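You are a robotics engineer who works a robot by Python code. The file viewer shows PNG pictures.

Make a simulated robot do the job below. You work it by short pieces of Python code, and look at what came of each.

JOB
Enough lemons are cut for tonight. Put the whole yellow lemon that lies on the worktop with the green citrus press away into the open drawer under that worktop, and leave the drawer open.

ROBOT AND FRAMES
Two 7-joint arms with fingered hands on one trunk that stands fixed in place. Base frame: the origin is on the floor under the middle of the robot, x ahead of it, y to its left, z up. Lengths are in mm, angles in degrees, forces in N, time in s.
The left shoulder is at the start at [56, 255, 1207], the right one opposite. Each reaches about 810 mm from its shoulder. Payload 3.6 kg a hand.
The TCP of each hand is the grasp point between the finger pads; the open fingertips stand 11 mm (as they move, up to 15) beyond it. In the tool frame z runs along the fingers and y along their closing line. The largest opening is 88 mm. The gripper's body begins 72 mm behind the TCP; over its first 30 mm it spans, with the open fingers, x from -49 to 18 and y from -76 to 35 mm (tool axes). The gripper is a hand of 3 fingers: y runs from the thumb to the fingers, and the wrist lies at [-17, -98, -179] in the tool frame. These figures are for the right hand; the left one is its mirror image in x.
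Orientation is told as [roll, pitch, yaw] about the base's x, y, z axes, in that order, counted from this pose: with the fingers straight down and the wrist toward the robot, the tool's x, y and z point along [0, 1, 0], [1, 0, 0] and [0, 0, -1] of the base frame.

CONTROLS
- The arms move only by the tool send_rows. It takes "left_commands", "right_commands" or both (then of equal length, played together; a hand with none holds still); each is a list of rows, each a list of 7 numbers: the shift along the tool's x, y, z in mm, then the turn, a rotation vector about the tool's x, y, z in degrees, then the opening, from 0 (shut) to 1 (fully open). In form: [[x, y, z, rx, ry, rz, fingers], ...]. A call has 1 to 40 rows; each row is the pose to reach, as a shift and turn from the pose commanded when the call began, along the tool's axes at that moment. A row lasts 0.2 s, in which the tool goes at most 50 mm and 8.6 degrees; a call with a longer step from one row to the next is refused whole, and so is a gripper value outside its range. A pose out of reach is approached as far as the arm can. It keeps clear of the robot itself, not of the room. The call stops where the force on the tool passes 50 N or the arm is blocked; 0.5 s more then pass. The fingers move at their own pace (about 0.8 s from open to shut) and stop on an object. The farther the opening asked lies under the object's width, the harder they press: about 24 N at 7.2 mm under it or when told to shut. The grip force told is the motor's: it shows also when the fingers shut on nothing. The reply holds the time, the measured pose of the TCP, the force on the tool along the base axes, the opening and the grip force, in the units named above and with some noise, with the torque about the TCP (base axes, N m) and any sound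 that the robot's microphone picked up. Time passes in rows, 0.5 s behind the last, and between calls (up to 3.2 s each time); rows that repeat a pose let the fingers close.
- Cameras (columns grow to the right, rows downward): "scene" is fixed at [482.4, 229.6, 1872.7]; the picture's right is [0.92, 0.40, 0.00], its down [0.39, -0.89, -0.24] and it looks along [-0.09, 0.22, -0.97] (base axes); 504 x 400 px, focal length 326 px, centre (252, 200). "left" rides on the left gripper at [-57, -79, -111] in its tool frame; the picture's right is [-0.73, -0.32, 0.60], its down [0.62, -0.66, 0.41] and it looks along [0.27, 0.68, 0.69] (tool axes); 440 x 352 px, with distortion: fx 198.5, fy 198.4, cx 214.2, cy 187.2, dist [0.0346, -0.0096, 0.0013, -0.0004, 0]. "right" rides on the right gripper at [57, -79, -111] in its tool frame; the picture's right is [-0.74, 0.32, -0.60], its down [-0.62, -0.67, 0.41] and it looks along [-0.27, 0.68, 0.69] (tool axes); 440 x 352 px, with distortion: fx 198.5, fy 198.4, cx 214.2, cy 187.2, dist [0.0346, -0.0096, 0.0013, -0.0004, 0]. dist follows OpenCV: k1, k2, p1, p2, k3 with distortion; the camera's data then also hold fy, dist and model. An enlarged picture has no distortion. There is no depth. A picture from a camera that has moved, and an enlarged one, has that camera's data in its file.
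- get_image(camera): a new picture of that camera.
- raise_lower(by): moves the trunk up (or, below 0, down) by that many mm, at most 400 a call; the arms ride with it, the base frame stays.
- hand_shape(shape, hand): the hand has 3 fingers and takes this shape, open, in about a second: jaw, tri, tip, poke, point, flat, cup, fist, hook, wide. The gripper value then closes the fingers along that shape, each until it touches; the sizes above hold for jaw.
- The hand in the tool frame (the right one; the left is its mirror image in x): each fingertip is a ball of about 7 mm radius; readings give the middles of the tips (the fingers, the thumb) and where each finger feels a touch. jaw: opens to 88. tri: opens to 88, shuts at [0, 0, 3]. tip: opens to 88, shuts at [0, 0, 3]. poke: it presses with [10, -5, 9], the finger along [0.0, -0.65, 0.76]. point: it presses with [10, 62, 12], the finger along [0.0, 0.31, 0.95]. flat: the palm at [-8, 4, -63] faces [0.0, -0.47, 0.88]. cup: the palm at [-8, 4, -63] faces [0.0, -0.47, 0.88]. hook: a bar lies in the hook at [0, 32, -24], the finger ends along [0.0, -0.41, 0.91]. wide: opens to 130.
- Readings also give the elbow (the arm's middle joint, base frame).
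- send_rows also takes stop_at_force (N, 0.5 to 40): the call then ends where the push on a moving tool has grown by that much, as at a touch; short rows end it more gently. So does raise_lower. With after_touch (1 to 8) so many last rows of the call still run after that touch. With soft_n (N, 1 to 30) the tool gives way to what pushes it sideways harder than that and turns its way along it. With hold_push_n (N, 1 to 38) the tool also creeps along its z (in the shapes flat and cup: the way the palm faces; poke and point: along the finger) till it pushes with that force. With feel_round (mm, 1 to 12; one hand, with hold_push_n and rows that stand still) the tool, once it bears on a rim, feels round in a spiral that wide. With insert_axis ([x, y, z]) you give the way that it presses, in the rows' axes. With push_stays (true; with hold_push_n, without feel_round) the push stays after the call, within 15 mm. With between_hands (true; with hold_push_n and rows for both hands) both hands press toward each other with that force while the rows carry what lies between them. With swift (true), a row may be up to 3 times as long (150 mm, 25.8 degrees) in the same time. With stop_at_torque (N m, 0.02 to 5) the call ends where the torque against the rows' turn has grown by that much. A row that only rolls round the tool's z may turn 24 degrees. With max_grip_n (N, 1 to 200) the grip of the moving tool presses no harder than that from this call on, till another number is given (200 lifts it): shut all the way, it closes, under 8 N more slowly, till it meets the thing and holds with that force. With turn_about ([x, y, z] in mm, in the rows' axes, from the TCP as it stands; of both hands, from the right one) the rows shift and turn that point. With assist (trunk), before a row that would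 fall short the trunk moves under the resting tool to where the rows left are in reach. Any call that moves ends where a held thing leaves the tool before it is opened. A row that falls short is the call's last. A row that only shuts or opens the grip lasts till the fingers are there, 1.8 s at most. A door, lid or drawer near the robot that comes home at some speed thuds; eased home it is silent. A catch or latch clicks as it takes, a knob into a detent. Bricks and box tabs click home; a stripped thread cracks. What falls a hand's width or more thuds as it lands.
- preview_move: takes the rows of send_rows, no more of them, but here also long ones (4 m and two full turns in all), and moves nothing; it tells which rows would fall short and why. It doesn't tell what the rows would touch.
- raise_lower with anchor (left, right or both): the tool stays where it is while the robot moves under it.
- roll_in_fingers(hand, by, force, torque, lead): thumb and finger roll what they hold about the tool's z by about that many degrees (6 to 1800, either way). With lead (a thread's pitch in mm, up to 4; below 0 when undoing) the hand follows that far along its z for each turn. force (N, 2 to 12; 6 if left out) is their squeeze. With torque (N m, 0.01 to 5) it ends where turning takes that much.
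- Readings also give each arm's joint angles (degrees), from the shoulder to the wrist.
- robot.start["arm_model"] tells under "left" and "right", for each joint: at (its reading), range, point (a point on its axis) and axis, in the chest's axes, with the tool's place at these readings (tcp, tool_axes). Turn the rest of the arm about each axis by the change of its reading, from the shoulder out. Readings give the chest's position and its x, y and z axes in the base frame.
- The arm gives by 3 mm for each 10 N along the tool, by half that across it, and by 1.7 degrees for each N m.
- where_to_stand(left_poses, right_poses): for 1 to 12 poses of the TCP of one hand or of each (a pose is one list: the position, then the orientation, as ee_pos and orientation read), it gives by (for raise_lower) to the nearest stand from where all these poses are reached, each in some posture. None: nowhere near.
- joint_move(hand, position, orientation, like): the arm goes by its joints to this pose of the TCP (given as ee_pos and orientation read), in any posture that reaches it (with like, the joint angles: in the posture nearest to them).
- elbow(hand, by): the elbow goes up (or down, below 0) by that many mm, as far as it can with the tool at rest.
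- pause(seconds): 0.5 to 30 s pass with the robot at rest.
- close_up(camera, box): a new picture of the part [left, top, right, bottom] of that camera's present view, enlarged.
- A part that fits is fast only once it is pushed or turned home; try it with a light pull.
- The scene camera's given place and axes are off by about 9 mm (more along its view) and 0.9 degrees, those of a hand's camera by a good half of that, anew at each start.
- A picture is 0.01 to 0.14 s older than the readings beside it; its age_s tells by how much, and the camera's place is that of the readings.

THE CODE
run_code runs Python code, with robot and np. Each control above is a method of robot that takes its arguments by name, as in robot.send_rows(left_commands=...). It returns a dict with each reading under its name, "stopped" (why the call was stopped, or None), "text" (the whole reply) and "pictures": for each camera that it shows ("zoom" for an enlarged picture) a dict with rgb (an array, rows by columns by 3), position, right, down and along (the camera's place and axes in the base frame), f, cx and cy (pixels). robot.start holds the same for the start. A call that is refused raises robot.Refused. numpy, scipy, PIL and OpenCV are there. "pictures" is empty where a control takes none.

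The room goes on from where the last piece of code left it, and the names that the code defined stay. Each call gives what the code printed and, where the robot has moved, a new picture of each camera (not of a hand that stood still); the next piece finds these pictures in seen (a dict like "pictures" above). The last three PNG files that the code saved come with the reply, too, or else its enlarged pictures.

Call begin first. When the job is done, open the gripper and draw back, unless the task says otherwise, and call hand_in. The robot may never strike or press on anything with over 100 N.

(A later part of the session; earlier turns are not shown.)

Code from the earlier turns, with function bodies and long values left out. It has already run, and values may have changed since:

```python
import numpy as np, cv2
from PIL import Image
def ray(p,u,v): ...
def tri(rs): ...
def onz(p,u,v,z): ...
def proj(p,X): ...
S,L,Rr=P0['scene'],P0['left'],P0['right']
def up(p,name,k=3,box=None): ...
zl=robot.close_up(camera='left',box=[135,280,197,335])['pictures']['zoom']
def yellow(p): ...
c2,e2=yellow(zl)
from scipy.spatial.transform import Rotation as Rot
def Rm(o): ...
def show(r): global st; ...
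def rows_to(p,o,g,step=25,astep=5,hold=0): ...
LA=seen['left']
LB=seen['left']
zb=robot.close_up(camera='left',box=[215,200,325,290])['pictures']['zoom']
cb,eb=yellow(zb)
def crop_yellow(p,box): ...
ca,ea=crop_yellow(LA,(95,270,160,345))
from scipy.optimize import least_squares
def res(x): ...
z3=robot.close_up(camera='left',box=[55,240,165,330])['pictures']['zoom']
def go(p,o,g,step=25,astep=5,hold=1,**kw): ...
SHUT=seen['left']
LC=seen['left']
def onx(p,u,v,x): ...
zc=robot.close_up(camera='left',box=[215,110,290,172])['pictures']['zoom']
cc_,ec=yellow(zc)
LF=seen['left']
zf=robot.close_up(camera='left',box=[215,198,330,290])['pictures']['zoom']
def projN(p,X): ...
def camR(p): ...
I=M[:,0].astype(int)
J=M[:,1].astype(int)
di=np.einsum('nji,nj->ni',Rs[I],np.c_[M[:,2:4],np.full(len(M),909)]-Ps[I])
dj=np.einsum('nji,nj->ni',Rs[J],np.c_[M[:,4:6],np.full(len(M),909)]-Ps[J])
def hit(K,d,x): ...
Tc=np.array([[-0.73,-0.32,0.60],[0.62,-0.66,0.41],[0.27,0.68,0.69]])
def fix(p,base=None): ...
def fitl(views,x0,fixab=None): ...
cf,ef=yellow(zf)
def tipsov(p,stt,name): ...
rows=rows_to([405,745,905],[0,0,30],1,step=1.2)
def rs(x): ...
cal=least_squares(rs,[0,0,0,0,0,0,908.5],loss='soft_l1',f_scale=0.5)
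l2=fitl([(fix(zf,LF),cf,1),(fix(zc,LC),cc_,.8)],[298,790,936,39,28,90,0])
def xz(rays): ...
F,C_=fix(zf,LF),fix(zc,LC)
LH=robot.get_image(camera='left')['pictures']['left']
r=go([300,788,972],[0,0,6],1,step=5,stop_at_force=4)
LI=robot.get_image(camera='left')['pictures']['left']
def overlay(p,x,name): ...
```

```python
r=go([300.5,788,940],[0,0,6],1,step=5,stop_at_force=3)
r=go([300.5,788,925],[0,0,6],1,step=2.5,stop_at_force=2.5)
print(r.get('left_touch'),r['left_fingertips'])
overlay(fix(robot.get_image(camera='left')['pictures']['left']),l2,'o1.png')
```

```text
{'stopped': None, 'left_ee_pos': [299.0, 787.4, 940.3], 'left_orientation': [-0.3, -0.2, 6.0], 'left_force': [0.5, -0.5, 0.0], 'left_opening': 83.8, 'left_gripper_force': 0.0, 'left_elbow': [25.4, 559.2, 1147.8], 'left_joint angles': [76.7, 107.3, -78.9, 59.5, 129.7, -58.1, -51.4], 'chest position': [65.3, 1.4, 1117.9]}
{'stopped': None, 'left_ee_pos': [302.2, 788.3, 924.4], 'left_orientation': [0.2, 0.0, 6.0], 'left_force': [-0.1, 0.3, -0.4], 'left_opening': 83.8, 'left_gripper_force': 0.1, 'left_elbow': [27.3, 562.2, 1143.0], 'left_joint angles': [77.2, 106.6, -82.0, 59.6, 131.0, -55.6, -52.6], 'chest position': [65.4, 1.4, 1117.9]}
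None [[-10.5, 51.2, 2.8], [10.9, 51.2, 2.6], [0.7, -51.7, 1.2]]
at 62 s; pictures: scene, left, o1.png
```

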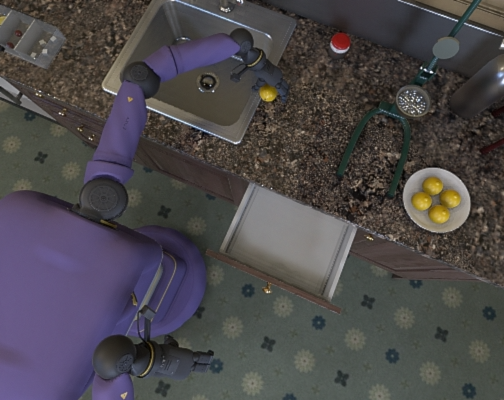

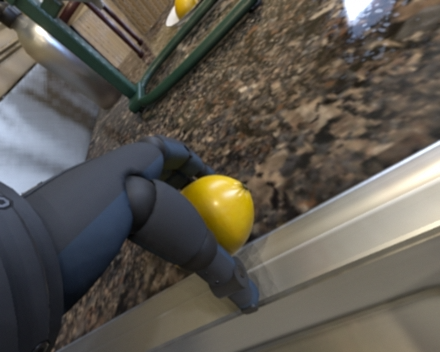

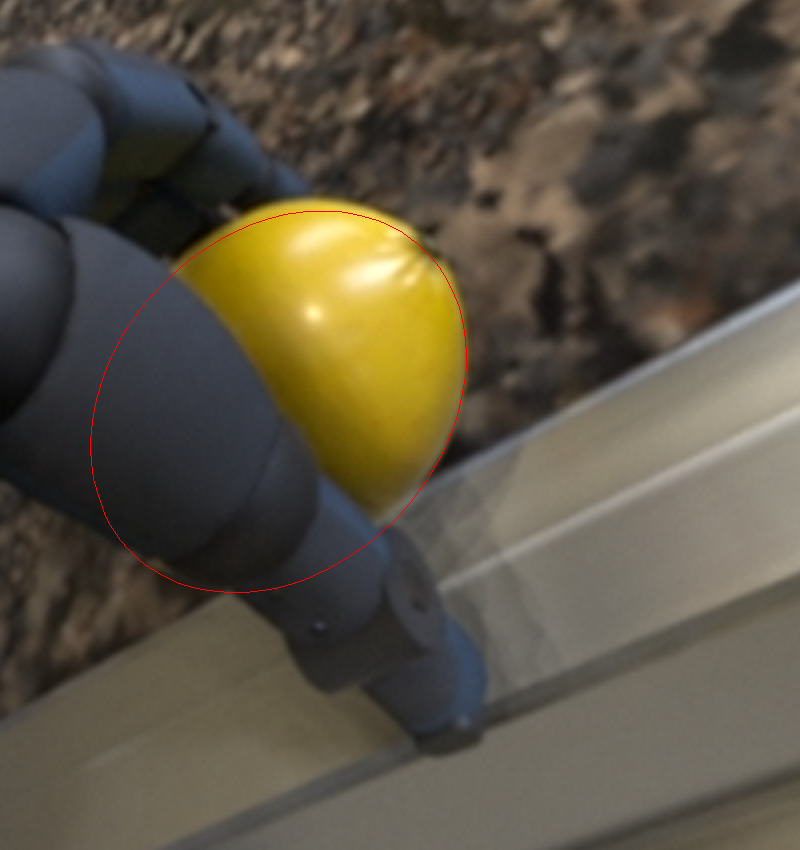

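```python
def feel(r): print('t',r['t'],'open',r['left_opening'],'F',r['left_gripper_force'],'mean',r.get('left_mean force'),'tips',r['left_fingertips'],'touch',r.get('left_touch'),r['stopped'])
G=48/88
r=robot.send_rows(left_commands=[[0,0,0,0,0,0,g] for g in (0.85,0.78,0.72,0.66,0.61,G,G,G)],max_grip_n=4);show(r);feel(r)
for i in range(3):
    r=robot.pause(seconds=1);feel(r)
show(r)
```

```text
{'stopped': None, 'left_ee_pos': [302.2, 788.3, 924.5], 'left_orientation': [0.2, 0.0, 6.0], 'left_force': [-0.9, -0.1, -0.6], 'left_opening': 48.5, 'left_gripper_force': 0.1, 'left_elbow': [27.4, 562.2, 1143.1], 'left_joint angles': [77.2, 106.6, -82.0, 59.6, 131.0, -55.6, -52.6], 'chest position': [65.4, 1.4, 1117.9]}
t 66.2 open 48.5 F 0.1 mean [-0.09, 0.03, 0.05] tips [[-9.7, 31.1, 3.3], [9.9, 30.5, 2.3], [0.3, -32.2, 3.1]] touch None None
t 67.2 open 48.7 F 0.0 mean [-0.05, -0.03, -0.18] tips [[-9.7, 31.1, 3.3], [9.9, 30.5, 2.3], [0.3, -32.2, 3.1]] touch None None
t 68.2 open 48.7 F 0.2 mean [0.01, 0.06, -0.11] tips [[-9.7, 31.1, 3.3], [9.9, 30.5, 2.3], [0.3, -32.2, 3.1]] touch None None
t 69.2 open 48.7 F 0.1 mean [-0.32, -0.02, 0.05] tips [[-9.7, 31.1, 3.3], [9.9, 30.5, 2.3], [0.3, -32.2, 3.1]] touch None None
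{'stopped': None, 'left_ee_pos': [302.1, 788.3, 924.6], 'left_orientation': [0.2, 0.0, 6.0], 'left_force': [0.3, -0.2, -0.1], 'left_opening': 48.7, 'left_gripper_force': 0.1, 'left_elbow': [27.4, 562.2, 1143.1], 'left_joint angles': [77.2, 106.6, -82.0, 59.6, 131.0, -55.6, -52.6], 'chest position': [65.4, 1.4, 1117.9]}
at 69 s; pictures: scene, left
```

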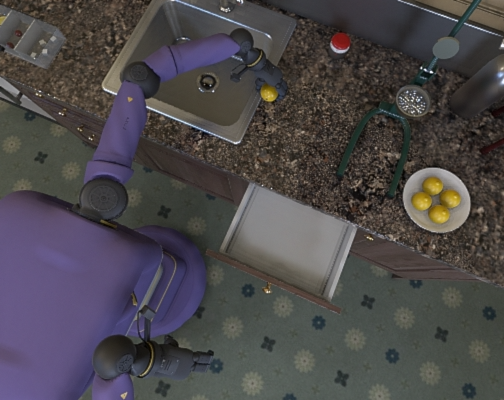

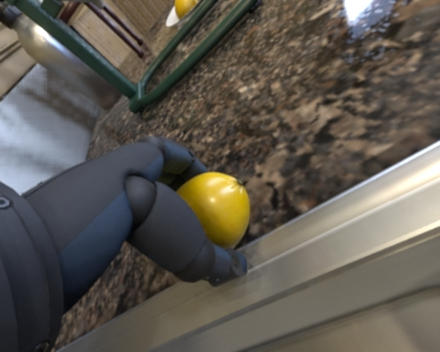

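```python
G=44/88
r=robot.send_rows(left_commands=[[0,0,0,0,0,0,G]]*3,max_grip_n=4);feel(r)
for i in range(3):
    r=robot.pause(seconds=1);feel(r)
show(r)
```

```text
t 70.1 open 44.7 F 3.5 mean [-0.13, -0.11, 0.19] tips [[-10.2, 30.3, 4.5], [9.8, 30.1, 4.1], [0.1, -30.5, 2.9]] touch [[-8.0, 23.8, 0.3], [9.1, 26.3, -1.5], [-0.5, -27.5, -9.1]] None
t 71.1 open 44.6 F 2.0 mean [0.1, 0.1, -0.04] tips [[-10.2, 30.3, 4.5], [9.8, 30.1, 4.1], [0.1, -30.5, 2.9]] touch [None, [9.3, 26.8, -1.4], [-1.4, -27.1, -8.9]] None
t 72.1 open 44.6 F 1.5 mean [0.22, 0.09, 0.37] tips [[-10.2, 30.3, 4.5], [9.8, 30.1, 4.1], [0.1, -30.5, 2.9]] touch [None, [8.9, 26.3, -2.0], [-0.9, -27.0, -10.0]] None
t 73.1 open 44.6 F 1.7 mean [0.03, 0.07, 0.04] tips [[-10.2, 30.3, 4.5], [9.8, 30.1, 4.1], [0.1, -30.5, 2.9]] touch [None, [9.1, 26.0, -2.2], [-0.6, -27.3, -9.4]] None
{'stopped': None, 'left_ee_pos': [302.2, 788.4, 924.6], 'left_orientation': [0.2, 0.0, 6.0], 'left_force': [-0.1, -0.2, -0.6], 'left_opening': 44.6, 'left_gripper_force': 1.7, 'left_elbow': [27.4, 562.2, 1143.1], 'left_joint angles': [77.2, 106.6, -82.0, 59.6, 131.0, -55.6, -52.6], 'chest position': [65.4, 1.4, 1117.9]}
at 73 s; pictures: scene, left
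```

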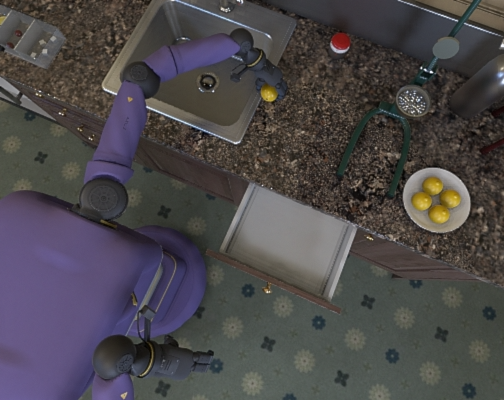

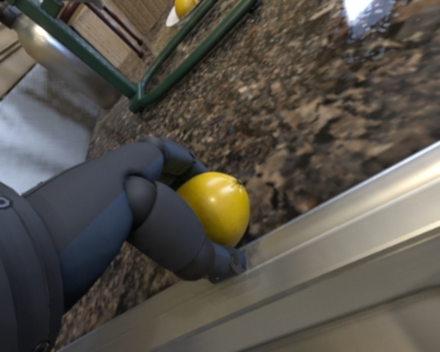

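```python
G=40/88
r=robot.send_rows(left_commands=[[0,0,0,0,0,0,G]]*3,max_grip_n=5);feel(r)
for i in range(4):
    r=robot.pause(seconds=1);feel(r)
show(r)
```

```text
t 73.9 open 42.2 F 4.6 mean [0.0, -0.12, -0.17] tips [[-10.2, 27.8, 2.9], [10.1, 27.8, 3.0], [-1.0, -28.4, 2.0]] touch [[-7.4, 23.8, -0.4], [8.5, 25.2, -2.0], [-0.3, -27.2, -8.8]] None
t 74.9 open 42.2 F 4.8 mean [-0.12, 0.02, -0.2] tips [[-10.2, 27.8, 2.9], [10.1, 27.8, 3.0], [-1.0, -28.4, 2.0]] touch [[-8.1, 23.7, 0.5], [8.9, 24.6, -1.8], [0.4, -26.8, -8.7]] None
t 75.9 open 42.2 F 4.7 mean [-0.08, 0.08, 0.25] tips [[-10.2, 27.8, 2.9], [10.1, 27.8, 3.0], [-1.0, -28.4, 2.0]] touch [[-8.2, 23.6, -0.5], [8.7, 25.0, -2.7], [-1.3, -27.1, -9.1]] None
t 76.9 open 42.2 F 4.8 mean [-0.24, -0.29, 0.02] tips [[-10.2, 27.8, 2.9], [10.1, 27.8, 3.0], [-1.0, -28.4, 2.0]] touch [[-8.0, 24.5, -0.2], [9.1, 25.2, -2.4], [-0.2, -26.7, -8.6]] None
t 77.9 open 42.2 F 4.6 mean [-0.38, 0.02, -0.09] tips [[-10.2, 27.8, 2.9], [10.1, 27.8, 3.0], [-1.7, -29.6, 2.2]] touch [[-7.8, 24.2, -0.5], [9.3, 24.6, -2.0], [-0.8, -27.2, -9.5]] None
{'stopped': None, 'left_ee_pos': [302.1, 788.4, 924.2], 'left_orientation': [0.2, 0.0, 6.0], 'left_force': [0.4, 0.8, -0.2], 'left_opening': 42.2, 'left_gripper_force': 4.6, 'left_elbow': [27.4, 562.2, 1143.1], 'left_joint angles': [77.2, 106.6, -82.0, 59.6, 131.1, -55.6, -52.6], 'chest position': [65.4, 1.5, 1117.9]}
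at 78 s; pictures: scene
```

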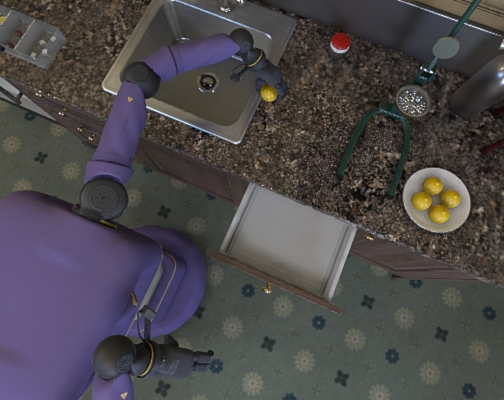

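```python
r=go([304,788,932],[0,0,6],G,step=2.5,hold=2);feel(r)
assert r['left_opening']>41 and r['left_gripper_force']>3
r=go([420,700,933],[0,0,20],G,step=11,astep=2,hold=2);feel(r)
for i in range(6):
    r=robot.pause(seconds=1);feel(r)
    if r['left_opening']<41.2 or r['left_gripper_force']<3: break
show(r)
```

```text
{'stopped': None, 'left_ee_pos': [302.8, 788.1, 932.4], 'left_orientation': [0.2, 0.0, 6.0], 'left_force': [-1.2, 1.3, -1.2], 'left_opening': 41.5, 'left_gripper_force': 5.1, 'left_elbow': [28.5, 564.9, 1146.4], 'left_joint angles': [76.7, 106.7, -80.0, 59.7, 129.8, -56.7, -51.5], 'chest position': [65.4, 1.5, 1117.9]}
t 79.2 open 41.5 F 5.1 mean [-0.08, 0.21, -0.7] tips [[-10.2, 27.8, 2.9], [10.1, 27.8, 3.0], [0.3, -29.5, 1.5]] touch [[-7.4, 22.9, -0.8], [8.9, 25.2, -2.5], [-0.4, -27.2, -10.0]] None
{'stopped': None, 'left_ee_pos': [419.7, 699.7, 934.2], 'left_orientation': [-0.3, 0.2, 20.0], 'left_force': [-0.1, -0.4, -0.9], 'left_opening': 40.9, 'left_gripper_force': 3.5, 'left_elbow': [55.1, 563.7, 1153.5], 'left_joint angles': [62.7, 102.7, -62.9, 83.5, 97.2, -44.9, 2.8], 'chest position': [65.8, 1.4, 1117.9]}
t 82.9 open 40.9 F 3.5 mean [-0.05, -0.17, -0.89] tips [[-10.2, 27.8, 2.9], [10.1, 27.8, 3.0], [0.3, -29.5, 1.5]] touch [[-8.0, 23.3, -0.7], [8.0, 23.7, -2.5], [-1.1, -27.9, -14.0]] None
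t 83.9 open 40.8 F 3.4 mean [0.08, -0.36, -1.36] tips [[-10.2, 27.8, 2.9], [10.1, 27.8, 3.0], [0.3, -29.5, 1.5]] touch [[-7.6, 22.2, -1.3], [9.6, 24.4, -1.5], [-0.9, -28.0, -14.2]] None
{'stopped': None, 'left_ee_pos': [419.7, 699.5, 934.4], 'left_orientation': [-0.3, 0.1, 20.0], 'left_force': [-0.5, -0.1, -1.4], 'left_opening': 40.8, 'left_gripper_force': 3.4, 'left_elbow': [55.1, 563.7, 1153.5], 'left_joint angles': [62.7, 102.7, -62.9, 83.5, 97.2, -44.9, 2.8], 'chest position': [65.7, 1.3, 1117.9]}
at 84 s; pictures: scene, left
```

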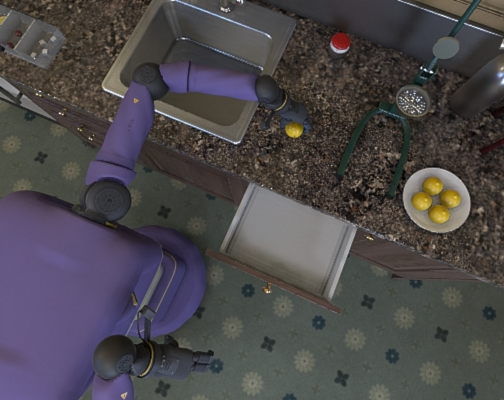

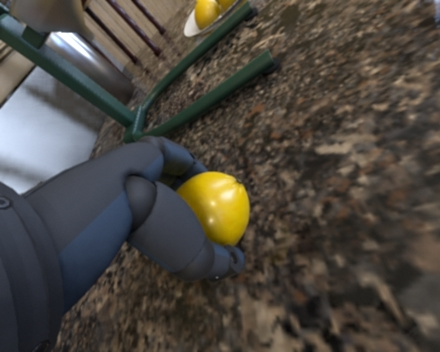

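```python
def sil():
    p=robot.get_image(camera='left')['pictures']['left'];c,e=crop_yellow(p,(160,155,280,270));m=cv2.moments(c)
    return round(m['m10']/m['m00'],1),round(m['m01']/m['m00'],1),m['m00'],cv2.boundingRect(c)
print(sil())
for i in range(6):
    r=robot.pause(seconds=1.5);feel(r);print(sil())
    if r['left_gripper_force']<1.5: break
show(r)
for o in ([0,0,20],[0,0,35]):
    print(robot.where_to_stand(left_poses=[[520,385,940,*o],[520,385,795,*o]])['text'])
print('floor R front',tri([ray(S,962/3,878/3),ray(fix(L),893/3,415/3)]))
print('floor L front',tri([ray(S,688/3,760/3),ray(fix(L),1180/3,650/3)]))
```

```text
(218.4, 204.5, 3534.5, (178, 171, 73, 74))
t 85.4 open 40.8 F 3.3 mean [-0.06, -0.2, -1.46] tips [[-10.2, 27.8, 2.9], [10.1, 27.8, 3.0], [0.3, -29.5, 1.5]] touch [[-7.7, 23.1, -1.5], [8.4, 24.0, -2.0], [-1.5, -27.7, -13.7]] None
(218.4, 204.4, 3521.5, (178, 171, 73, 74))
t 86.9 open 40.8 F 3.2 mean [-0.03, 0.07, -1.0] tips [[-10.2, 27.8, 2.9], [10.1, 27.8, 3.0], [0.3, -29.5, 1.5]] touch [[-7.6, 22.5, -0.7], [8.9, 23.6, -1.7], [-1.5, -27.8, -14.5]] None
(218.4, 204.6, 3553.0, (178, 171, 73, 74))
t 88.4 open 40.8 F 3.4 mean [0.07, 0.29, -1.09] tips [[-10.2, 27.8, 2.9], [10.1, 27.8, 3.0], [0.3, -29.5, 1.5]] touch [[-8.2, 23.0, -0.6], [7.8, 24.0, -1.8], [-1.1, -27.0, -13.7]] None
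(218.4, 204.4, 3530.5, (178, 171, 73, 74))
t 89.9 open 40.8 F 3.0 mean [0.07, 0.0, -1.24] tips [[-10.2, 27.8, 2.9], [10.1, 27.8, 3.0], [0.3, -29.5, 1.5]] touch [[-8.5, 22.8, -0.7], [9.0, 24.6, -1.9], [-1.3, -28.2, -14.4]] None
(218.4, 204.5, 3527.5, (178, 171, 73, 74))
t 91.4 open 40.8 F 3.2 mean [0.21, -0.02, -1.01] tips [[-10.2, 27.8, 2.9], [10.1, 27.8, 3.0], [0.3, -29.5, 1.5]] touch [[-7.9, 22.4, -0.7], [9.2, 23.6, -2.2], [-0.2, -27.7, -13.6]] None
(218.4, 204.7, 3571.0, (177, 171, 74, 74))
t 92.9 open 40.8 F 3.5 mean [0.08, -0.03, -1.35] tips [[-10.2, 27.8, 2.9], [10.1, 27.8, 3.0], [0.3, -29.5, 1.5]] touch [[-8.4, 23.2, -1.0], [8.7, 23.8, -2.3], [-0.9, -27.8, -14.0]] None
(218.4, 204.7, 3575.5, (177, 171, 74, 74))
{'stopped': None, 'left_ee_pos': [419.7, 699.5, 934.4], 'left_orientation': [-0.3, 0.1, 20.0], 'left_force': [0.2, 0.2, -1.8], 'left_opening': 40.8, 'left_gripper_force': 3.5, 'left_elbow': [55.1, 563.7, 1153.5], 'left_joint angles': [62.7, 102.7, -62.9, 83.5, 97.2, -44.9, 2.7], 'chest position': [65.7, 1.3, 1117.9]}
by: 0.0
by: 0.0
floor R front (array([699.5, 275.3, 782.1]), [5.0, 5.0])
floor L front (array([380.1, 273.9, 791.7]), [1.7, 1.7])
at 93 s; pictures: scene
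```

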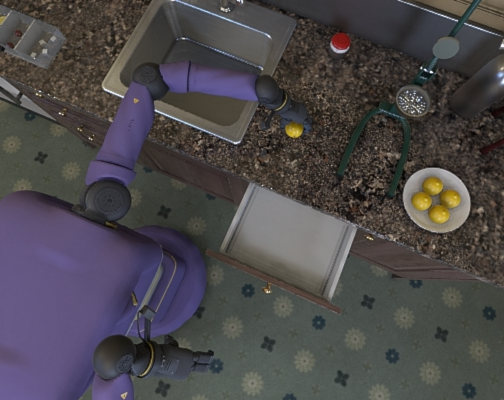

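```python
def held(r):
    feel(r);t=r.get('left_touch')
    assert r['left_gripper_force']>2 and t and t[2] is not None, 'grip changed'
r=go([425,690,945],[0,0,20],G,step=5,hold=0);held(r)
r=go([490,545,945],[0,0,26],G,step=12,astep=2,hold=1);held(r);print(sil())
r=go([525,385,945],[0,0,30],G,step=12,astep=2,hold=1);held(r);print(sil())
print(robot.preview_move(left_commands=rows_to([525,385,790],[0,0,30],G,step=10))['text'])
LJ=robot.get_image(camera='left')['pictures']['left']
r=go([525,385,870],[0,0,30],G,step=8,hold=1);held(r);print(sil())
```

```text
{'stopped': None, 'left_ee_pos': [426.2, 690.7, 944.6], 'left_orientation': [-0.3, 0.2, 20.0], 'left_force': [0.4, 0.4, -1.5], 'left_opening': 40.8, 'left_gripper_force': 2.6, 'left_elbow': [60.0, 563.9, 1152.1], 'left_joint angles': [62.7, 102.6, -60.7, 85.1, 95.0, -46.9, 5.5], 'chest position': [65.8, 1.3, 1117.9]}
t 94.0 open 40.8 F 2.6 mean None tips [[-10.2, 27.8, 2.9], [10.1, 27.8, 3.0], [0.3, -29.5, 1.5]] touch [[-8.1, 22.9, -1.3], [9.0, 23.9, -2.3], [-0.6, -27.8, -13.9]] None
{'stopped': None, 'left_ee_pos': [490.7, 543.7, 944.2], 'left_orientation': [0.0, -0.3, 26.0], 'left_force': [-0.1, -0.6, -1.4], 'left_opening': 40.8, 'left_gripper_force': 2.9, 'left_elbow': [108.1, 564.8, 1121.3], 'left_joint angles': [61.0, 91.5, -50.4, 107.4, 64.2, -64.1, 48.4], 'chest position': [67.8, 2.4, 1117.5]}
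t 97.8 open 40.8 F 2.9 mean None tips [[-10.2, 27.8, 2.9], [10.1, 27.8, 3.0], [0.3, -29.5, 1.5]] touch [[-8.1, 22.7, -1.1], [9.2, 23.1, -1.5], [-1.3, -28.1, -14.3]] None
(218.4, 204.9, 3573.5, (178, 171, 73, 75))
{'stopped': None, 'left_ee_pos': [524.5, 385.4, 943.9], 'left_orientation': [0.3, -0.1, 30.2], 'left_force': [-0.1, 0.3, -0.8], 'left_opening': 40.8, 'left_gripper_force': 3.1, 'left_elbow': [215.5, 533.5, 1058.5], 'left_joint angles': [68.4, 67.0, -51.2, 118.7, 47.9, -93.8, 71.2], 'chest position': [68.0, 2.0, 1118.0]}
t 101.2 open 40.8 F 3.1 mean None tips [[-10.2, 27.8, 2.9], [10.1, 27.8, 3.0], [0.3, -29.5, 1.5]] touch [[-8.2, 23.7, -0.6], [9.5, 24.4, -2.0], [-1.1, -28.7, -13.7]] None
(217.4, 205.1, 3447.0, (177, 172, 72, 73))
every row is in reach
left fingertips at the last pose, as now bent (base frame): [[554.0, 390.0, 787.0], [544.0, 407.0, 787.0], [499.0, 370.0, 788.0]]
{'stopped': None, 'left_ee_pos': [524.7, 384.9, 869.1], 'left_orientation': [-0.1, 0.3, 29.8], 'left_force': [-0.4, -0.1, -1.2], 'left_opening': 40.8, 'left_gripper_force': 2.8, 'left_elbow': [202.8, 534.9, 1033.3], 'left_joint angles': [59.2, 67.1, -54.5, 117.2, 40.3, -84.3, 75.0], 'chest position': [67.9, 2.0, 1118.0]}
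t 103.7 open 40.8 F 2.8 mean None tips [[-10.2, 27.8, 2.9], [10.1, 27.8, 3.0], [0.3, -29.5, 1.5]] touch [[-8.6, 23.3, -1.0], [9.1, 24.9, -2.4], [-0.8, -28.3, -13.8]] None
(217.4, 204.8, 3412.5, (178, 172, 71, 73))
at 104 s; pictures: scene, left
```

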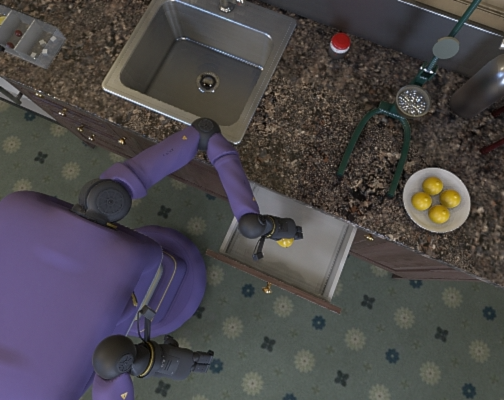

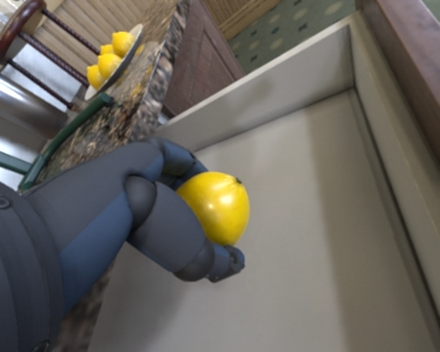

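```python
LK=seen['left']
print('floor corner',tri([ray(fix(LK),355,87),ray(fix(L),893/3,415/3),ray(S,962/3,878/3)]),tri([ray(fix(LK),355,87),ray(fix(L),893/3,415/3)]))
r=go([525,385,828],[0,0,30],G,step=5,hold=1,stop_at_force=3);held(r)
rows=rows_to([525,385,785],[0,0,30],G,step=1.2)
r=robot.send_rows(left_commands=rows,stop_at_force=1.8);show(r);feel(r)
r=robot.pause(seconds=0.8);feel(r);print(sil())
```

```text
floor corner (array([699.4, 273.2, 782.2]), [4.3, 3.2, 7.1]) (array([697.2, 270. , 783. ]), [1.3, 1.3])
{'stopped': None, 'left_ee_pos': [524.3, 385.7, 828.4], 'left_orientation': [-0.2, -0.2, 30.2], 'left_force': [-0.5, 0.0, -0.4], 'left_opening': 40.8, 'left_gripper_force': 3.3, 'left_elbow': [201.3, 529.9, 1023.4], 'left_joint angles': [56.6, 66.4, -58.7, 115.2, 35.3, -79.5, 78.5], 'chest position': [68.0, 0.2, 1117.3]}
t 105.9 open 40.8 F 3.3 mean None tips [[-10.2, 27.8, 2.9], [10.1, 27.8, 3.0], [0.3, -29.5, 1.5]] touch [[-7.6, 22.8, -0.6], [9.6, 24.6, -1.7], [-0.8, -27.8, -14.6]] None
{'stopped': None, 'left_ee_pos': [524.3, 383.9, 784.3], 'left_orientation': [0.1, -0.2, 29.9], 'left_force': [-0.1, -0.3, -1.1], 'left_opening': 40.8, 'left_gripper_force': 2.8, 'left_elbow': [201.6, 522.3, 1006.7], 'left_joint angles': [52.3, 64.1, -60.4, 111.3, 30.3, -75.0, 79.9], 'chest position': [67.9, 0.2, 1117.3]}
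t 113.6 open 40.8 F 2.8 mean None tips [[-10.2, 27.8, 2.9], [10.1, 27.8, 3.0], [0.3, -29.5, 1.5]] touch [[-8.1, 23.0, -0.8], [8.8, 24.2, -2.3], [-1.0, -27.7, -14.1]] None
t 114.4 open 40.8 F 3.8 mean [-0.04, -0.19, -1.33] tips [[-10.2, 27.8, 2.9], [10.1, 27.8, 3.0], [0.3, -29.5, 1.5]] touch [[-7.9, 22.6, -1.1], [8.7, 24.3, -2.2], [-0.7, -27.3, -13.8]] None
(217.0, 203.6, 3217.0, (178, 173, 70, 71))
at 114 s; pictures: scene, left
```

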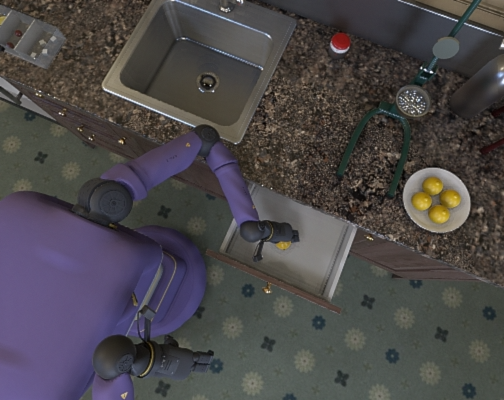

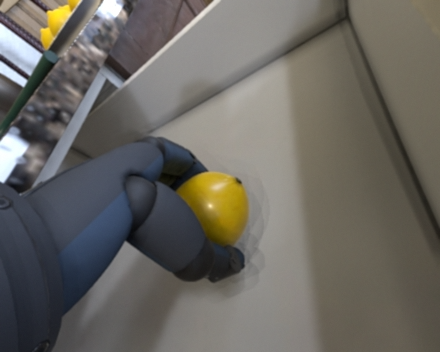

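```python
LM=seen['left']
print('floor corner',tri([ray(fix(LK),355,87),ray(fix(LM),346,17)]),tri([ray(fix(LK),355,87),ray(fix(LM),346,17),ray(fix(L),893/3,415/3)]))
print('floor edge',xz([ray(fix(LK),355,87),ray(fix(LK),200,150),ray(fix(LM),346,17),ray(fix(LM),152,132)]))
zz=robot.close_up(camera='scene',box=[215,195,335,290])
print(fix(LM)['position'])
```

```text
floor corner (array([715.4, 268.2, 767.2]), [1.2, 1.2]) (array([705.3, 269.1, 773.9]), [2.2, 1.6, 1.3])
floor edge (array([716.3,   0. , 765.9]), [0.2, 0.2, 0.7, 0.7])
[481.60155321 293.45420022 903.1304559 ]
at 114 s; pictures: 156_zoom.png
```

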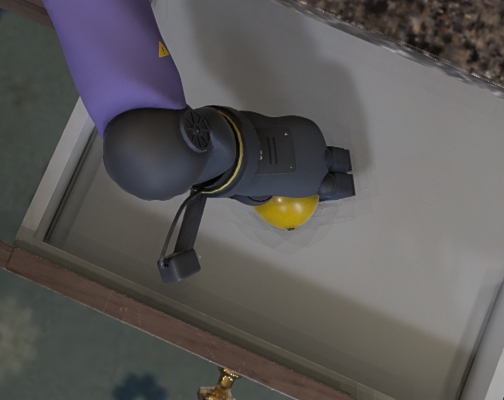

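```python
rows=rows_to([525,386,770],[0,0,30],G,step=0.6)
r=robot.send_rows(left_commands=rows,stop_at_force=1.5);show(r);feel(r)
r=robot.pause(seconds=0.8);feel(r);print(sil())
```

```text
{'stopped': "stopped in row 10 (left hand): the force on the tool changed by as much as was asked; the commanded pose now lies on the row's line, as far along as the tool got", 'left_ee_pos': [525.7, 385.1, 781.2], 'left_orientation': [0.1, -0.2, 30.0], 'left_force': [-0.5, -0.7, 0.4], 'left_opening': 40.9, 'left_gripper_force': 2.2, 'left_elbow': [203.5, 523.9, 1005.1], 'left_joint angles': [52.0, 63.9, -60.5, 110.6, 29.9, -74.4, 80.0], 'chest position': [67.7, 0.1, 1117.4]}
t 116.9 open 40.9 F 2.2 mean None tips [[-10.2, 27.8, 2.9], [10.1, 27.8, 3.0], [0.3, -29.5, 1.5]] touch [[-8.1, 22.7, -0.6], [8.9, 24.3, -3.2], [-1.0, -28.1, -15.0]] stopped in row 10 (left hand): the force on the tool changed by as much as was asked; the commanded pose now lies on the row's line, as far along as the tool got
t 117.7 open 40.9 F 3.3 mean [0.04, -0.18, 0.19] tips [[-10.2, 27.8, 2.9], [10.1, 27.8, 3.0], [0.3, -29.5, 1.5]] touch [[-8.4, 23.2, -1.3], [8.8, 23.5, -3.1], [-1.7, -27.3, -15.3]] None
(216.9, 203.5, 3208.0, (177, 173, 71, 71))
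at 118 s; pictures: scene, left
```

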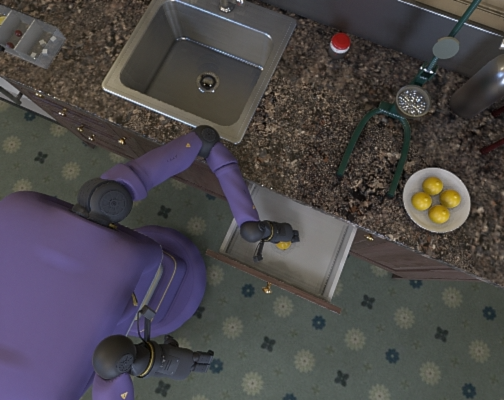

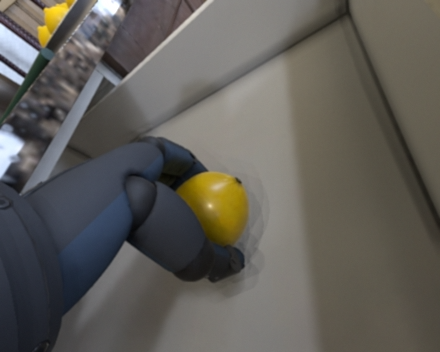

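```python
rows=[[0,0,-dz,0,0,0,w/88] for dz,w in [(0,44),(0,48),(0.5,52),(1,56),(2,60),(3,66),(3,72),(3,80),(3,88),(3,88)]]
r=robot.send_rows(left_commands=rows);show(r);feel(r);print(sil())
r=robot.pause(seconds=1.5);feel(r);print(sil())
```

```text
{'stopped': None, 'left_ee_pos': [525.8, 384.9, 783.7], 'left_orientation': [0.1, -0.2, 30.0], 'left_force': [-0.1, -0.3, 0.5], 'left_opening': 88.0, 'left_gripper_force': 0.1, 'left_elbow': [201.7, 526.3, 1007.1], 'left_joint angles': [52.1, 64.0, -60.3, 110.9, 30.2, -74.8, 79.9], 'chest position': [67.8, 0.1, 1117.4]}
t 121.5 open 88.0 F 0.1 mean [-0.21, 0.08, 0.17] tips [[-10.4, 51.1, 3.6], [9.7, 51.0, 4.1], [-0.3, -51.0, 1.6]] touch None None
(216.2, 202.6, 3083.0, (178, 171, 68, 75))
t 123.0 open 88.0 F 0.1 mean [0.05, 0.14, 0.05] tips [[-10.4, 51.1, 3.6], [9.7, 51.0, 4.1], [-0.3, -51.0, 1.6]] touch None None
(215.9, 203.2, 3139.0, (177, 171, 68, 77))
at 123 s; pictures: scene, left
```

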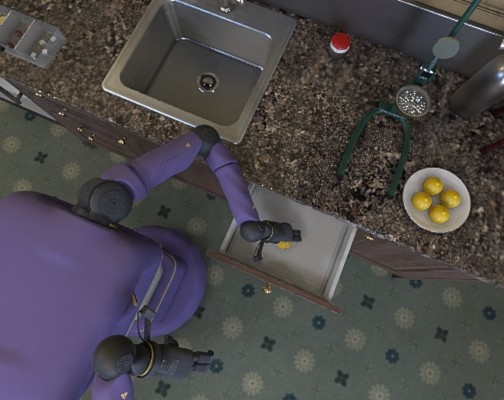

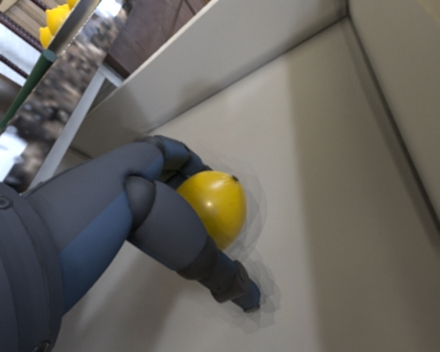

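```python
r=go([525.5,385,850],[0,0,30],1,step=5,hold=0,stop_at_force=4)
r=go([515,390,1040],[0,0,30],1,step=20,hold=0)
r=go([430,470,1100],[0,0,20],1,step=20,hold=1)
za=robot.close_up(camera='scene',box=[190,160,390,330])['pictures']['zoom']
r=robot.pause(seconds=3);print(r['text'])
zb2=robot.close_up(camera='scene',box=[190,160,390,330])['pictures']['zoom']
print(yellow(za)[1],yellow(zb2)[1],onz(zb2,*yellow(zb2)[1][0],794))
now=robot.get_image(camera='scene')['pictures']['scene']
Image.fromarray(np.hstack([S['rgb'],now['rgb']])).resize((1512,600),Image.BICUBIC).save('cmp.png')
Image.fromarray(zb2['rgb']).save('drawer.png')
```

```text
{'stopped': None, 'left_ee_pos': [526.4, 385.3, 850.2], 'left_orientation': [0.2, 0.4, 29.9], 'left_force': [0.3, 0.0, -0.5], 'left_opening': 88.0, 'left_gripper_force': 0.0, 'left_elbow': [200.9, 531.7, 1028.1], 'left_joint angles': [57.7, 66.3, -55.7, 115.6, 38.3, -82.5, 75.5], 'chest position': [67.8, 0.2, 1117.4]}
{'stopped': None, 'left_ee_pos': [513.9, 389.0, 1040.8], 'left_orientation': [0.1, -0.1, 29.9], 'left_force': [-1.0, 0.0, 0.0], 'left_opening': 88.0, 'left_gripper_force': 0.1, 'left_elbow': [232.7, 531.5, 1085.3], 'left_joint angles': [79.6, 65.2, -44.6, 116.9, 56.8, -106.1, 64.6], 'chest position': [65.7, 1.8, 1119.0]}
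{'stopped': None, 'left_ee_pos': [430.7, 471.6, 1098.2], 'left_orientation': [-0.1, 0.0, 20.2], 'left_force': [-0.6, -0.2, 0.3], 'left_opening': 88.0, 'left_gripper_force': 0.0, 'left_elbow': [108.9, 568.0, 1130.6], 'left_joint angles': [77.8, 89.9, -34.5, 119.0, 78.6, -94.4, 45.2], 'chest position': [65.4, 2.2, 1119.0]}
t: 133.7
left_ee_pos: [429.9, 470.6, 1099.6]
left_orientation: [-0.1, -0.1, 20.2]
left_force: [0.2, 0.7, 0.4]
left_mean force: [0.07, 0.08, -0.07]
left_wrist_torque: [0.0, 0.0, 0.01]
left_opening: 88.0
left_gripper_force: 0.1
left_shape: jaw
left_fingertips: [[-10.4, 51.1, 3.6], [9.7, 51.0, 4.1], [-0.3, -51.0, 1.6]]
left_joint angles: [77.8, 89.8, -34.4, 119.1, 78.6, -94.6, 45.3]
left_elbow: [108.9, 568.0, 1130.6]
right_ee_pos: [412.6, 28.9, 1080.7]
right_orientation: [-0.1, 0.1, 0.0]
right_force: [0.2, -0.6, -0.8]
right_mean force: [-0.08, -0.05, 0.01]
right_wrist_torque: [-0.03, 0.02, 0.01]
right_opening: 88.0
right_gripper_force: 0.1
right_shape: jaw
right_fingertips: [[10.3, 51.0, 3.0], [-10.1, 51.9, 2.8], [0.4, -51.4, 0.8]]
right_joint angles: [109.6, 5.2, -70.1, 113.2, 70.0, -114.9, 98.8]
right_elbow: [388.9, -254.2, 1182.9]
trunk travel left (down, up): [-259.0, 498.0]
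chest position: [65.3, 2.2, 1119.0]
chest axes: [[0.9859, -0.0002, -0.1673], [0.0, 1.0, -0.0014], [0.1673, 0.0014, 0.9859]]
((235.7291259765625, 181.73797607421875), (38.96684265136719, 53.639808654785156), 166.2779541015625) ((235.7382049560547, 181.729736328125), (38.99449157714844, 53.63340759277344), 166.36502075195312) [522.3 394.6 794. ]
at 134 s; pictures: scene, left, cmp.png, drawer.png
```

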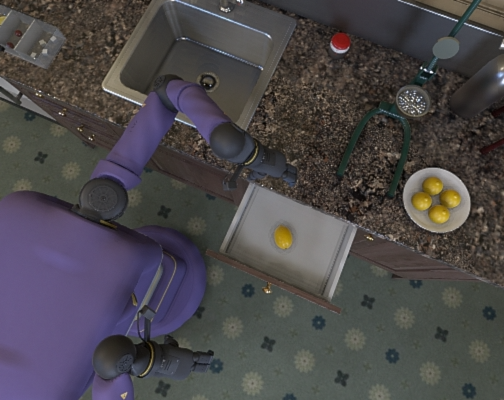

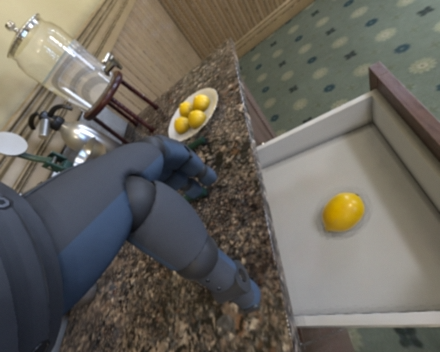

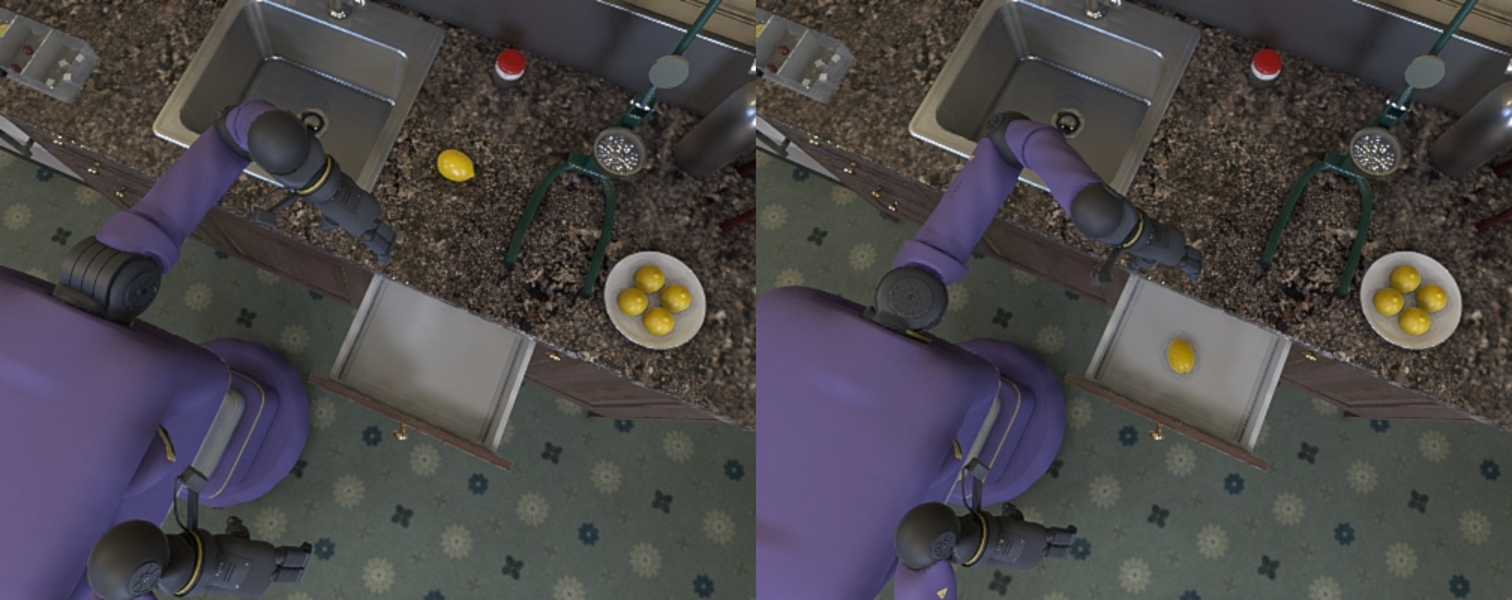

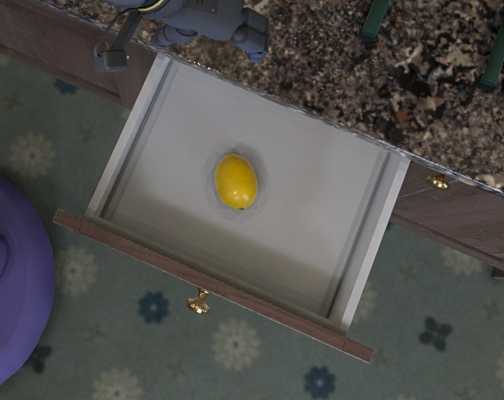

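Request:
hand_in()

```text
Handed in.
```

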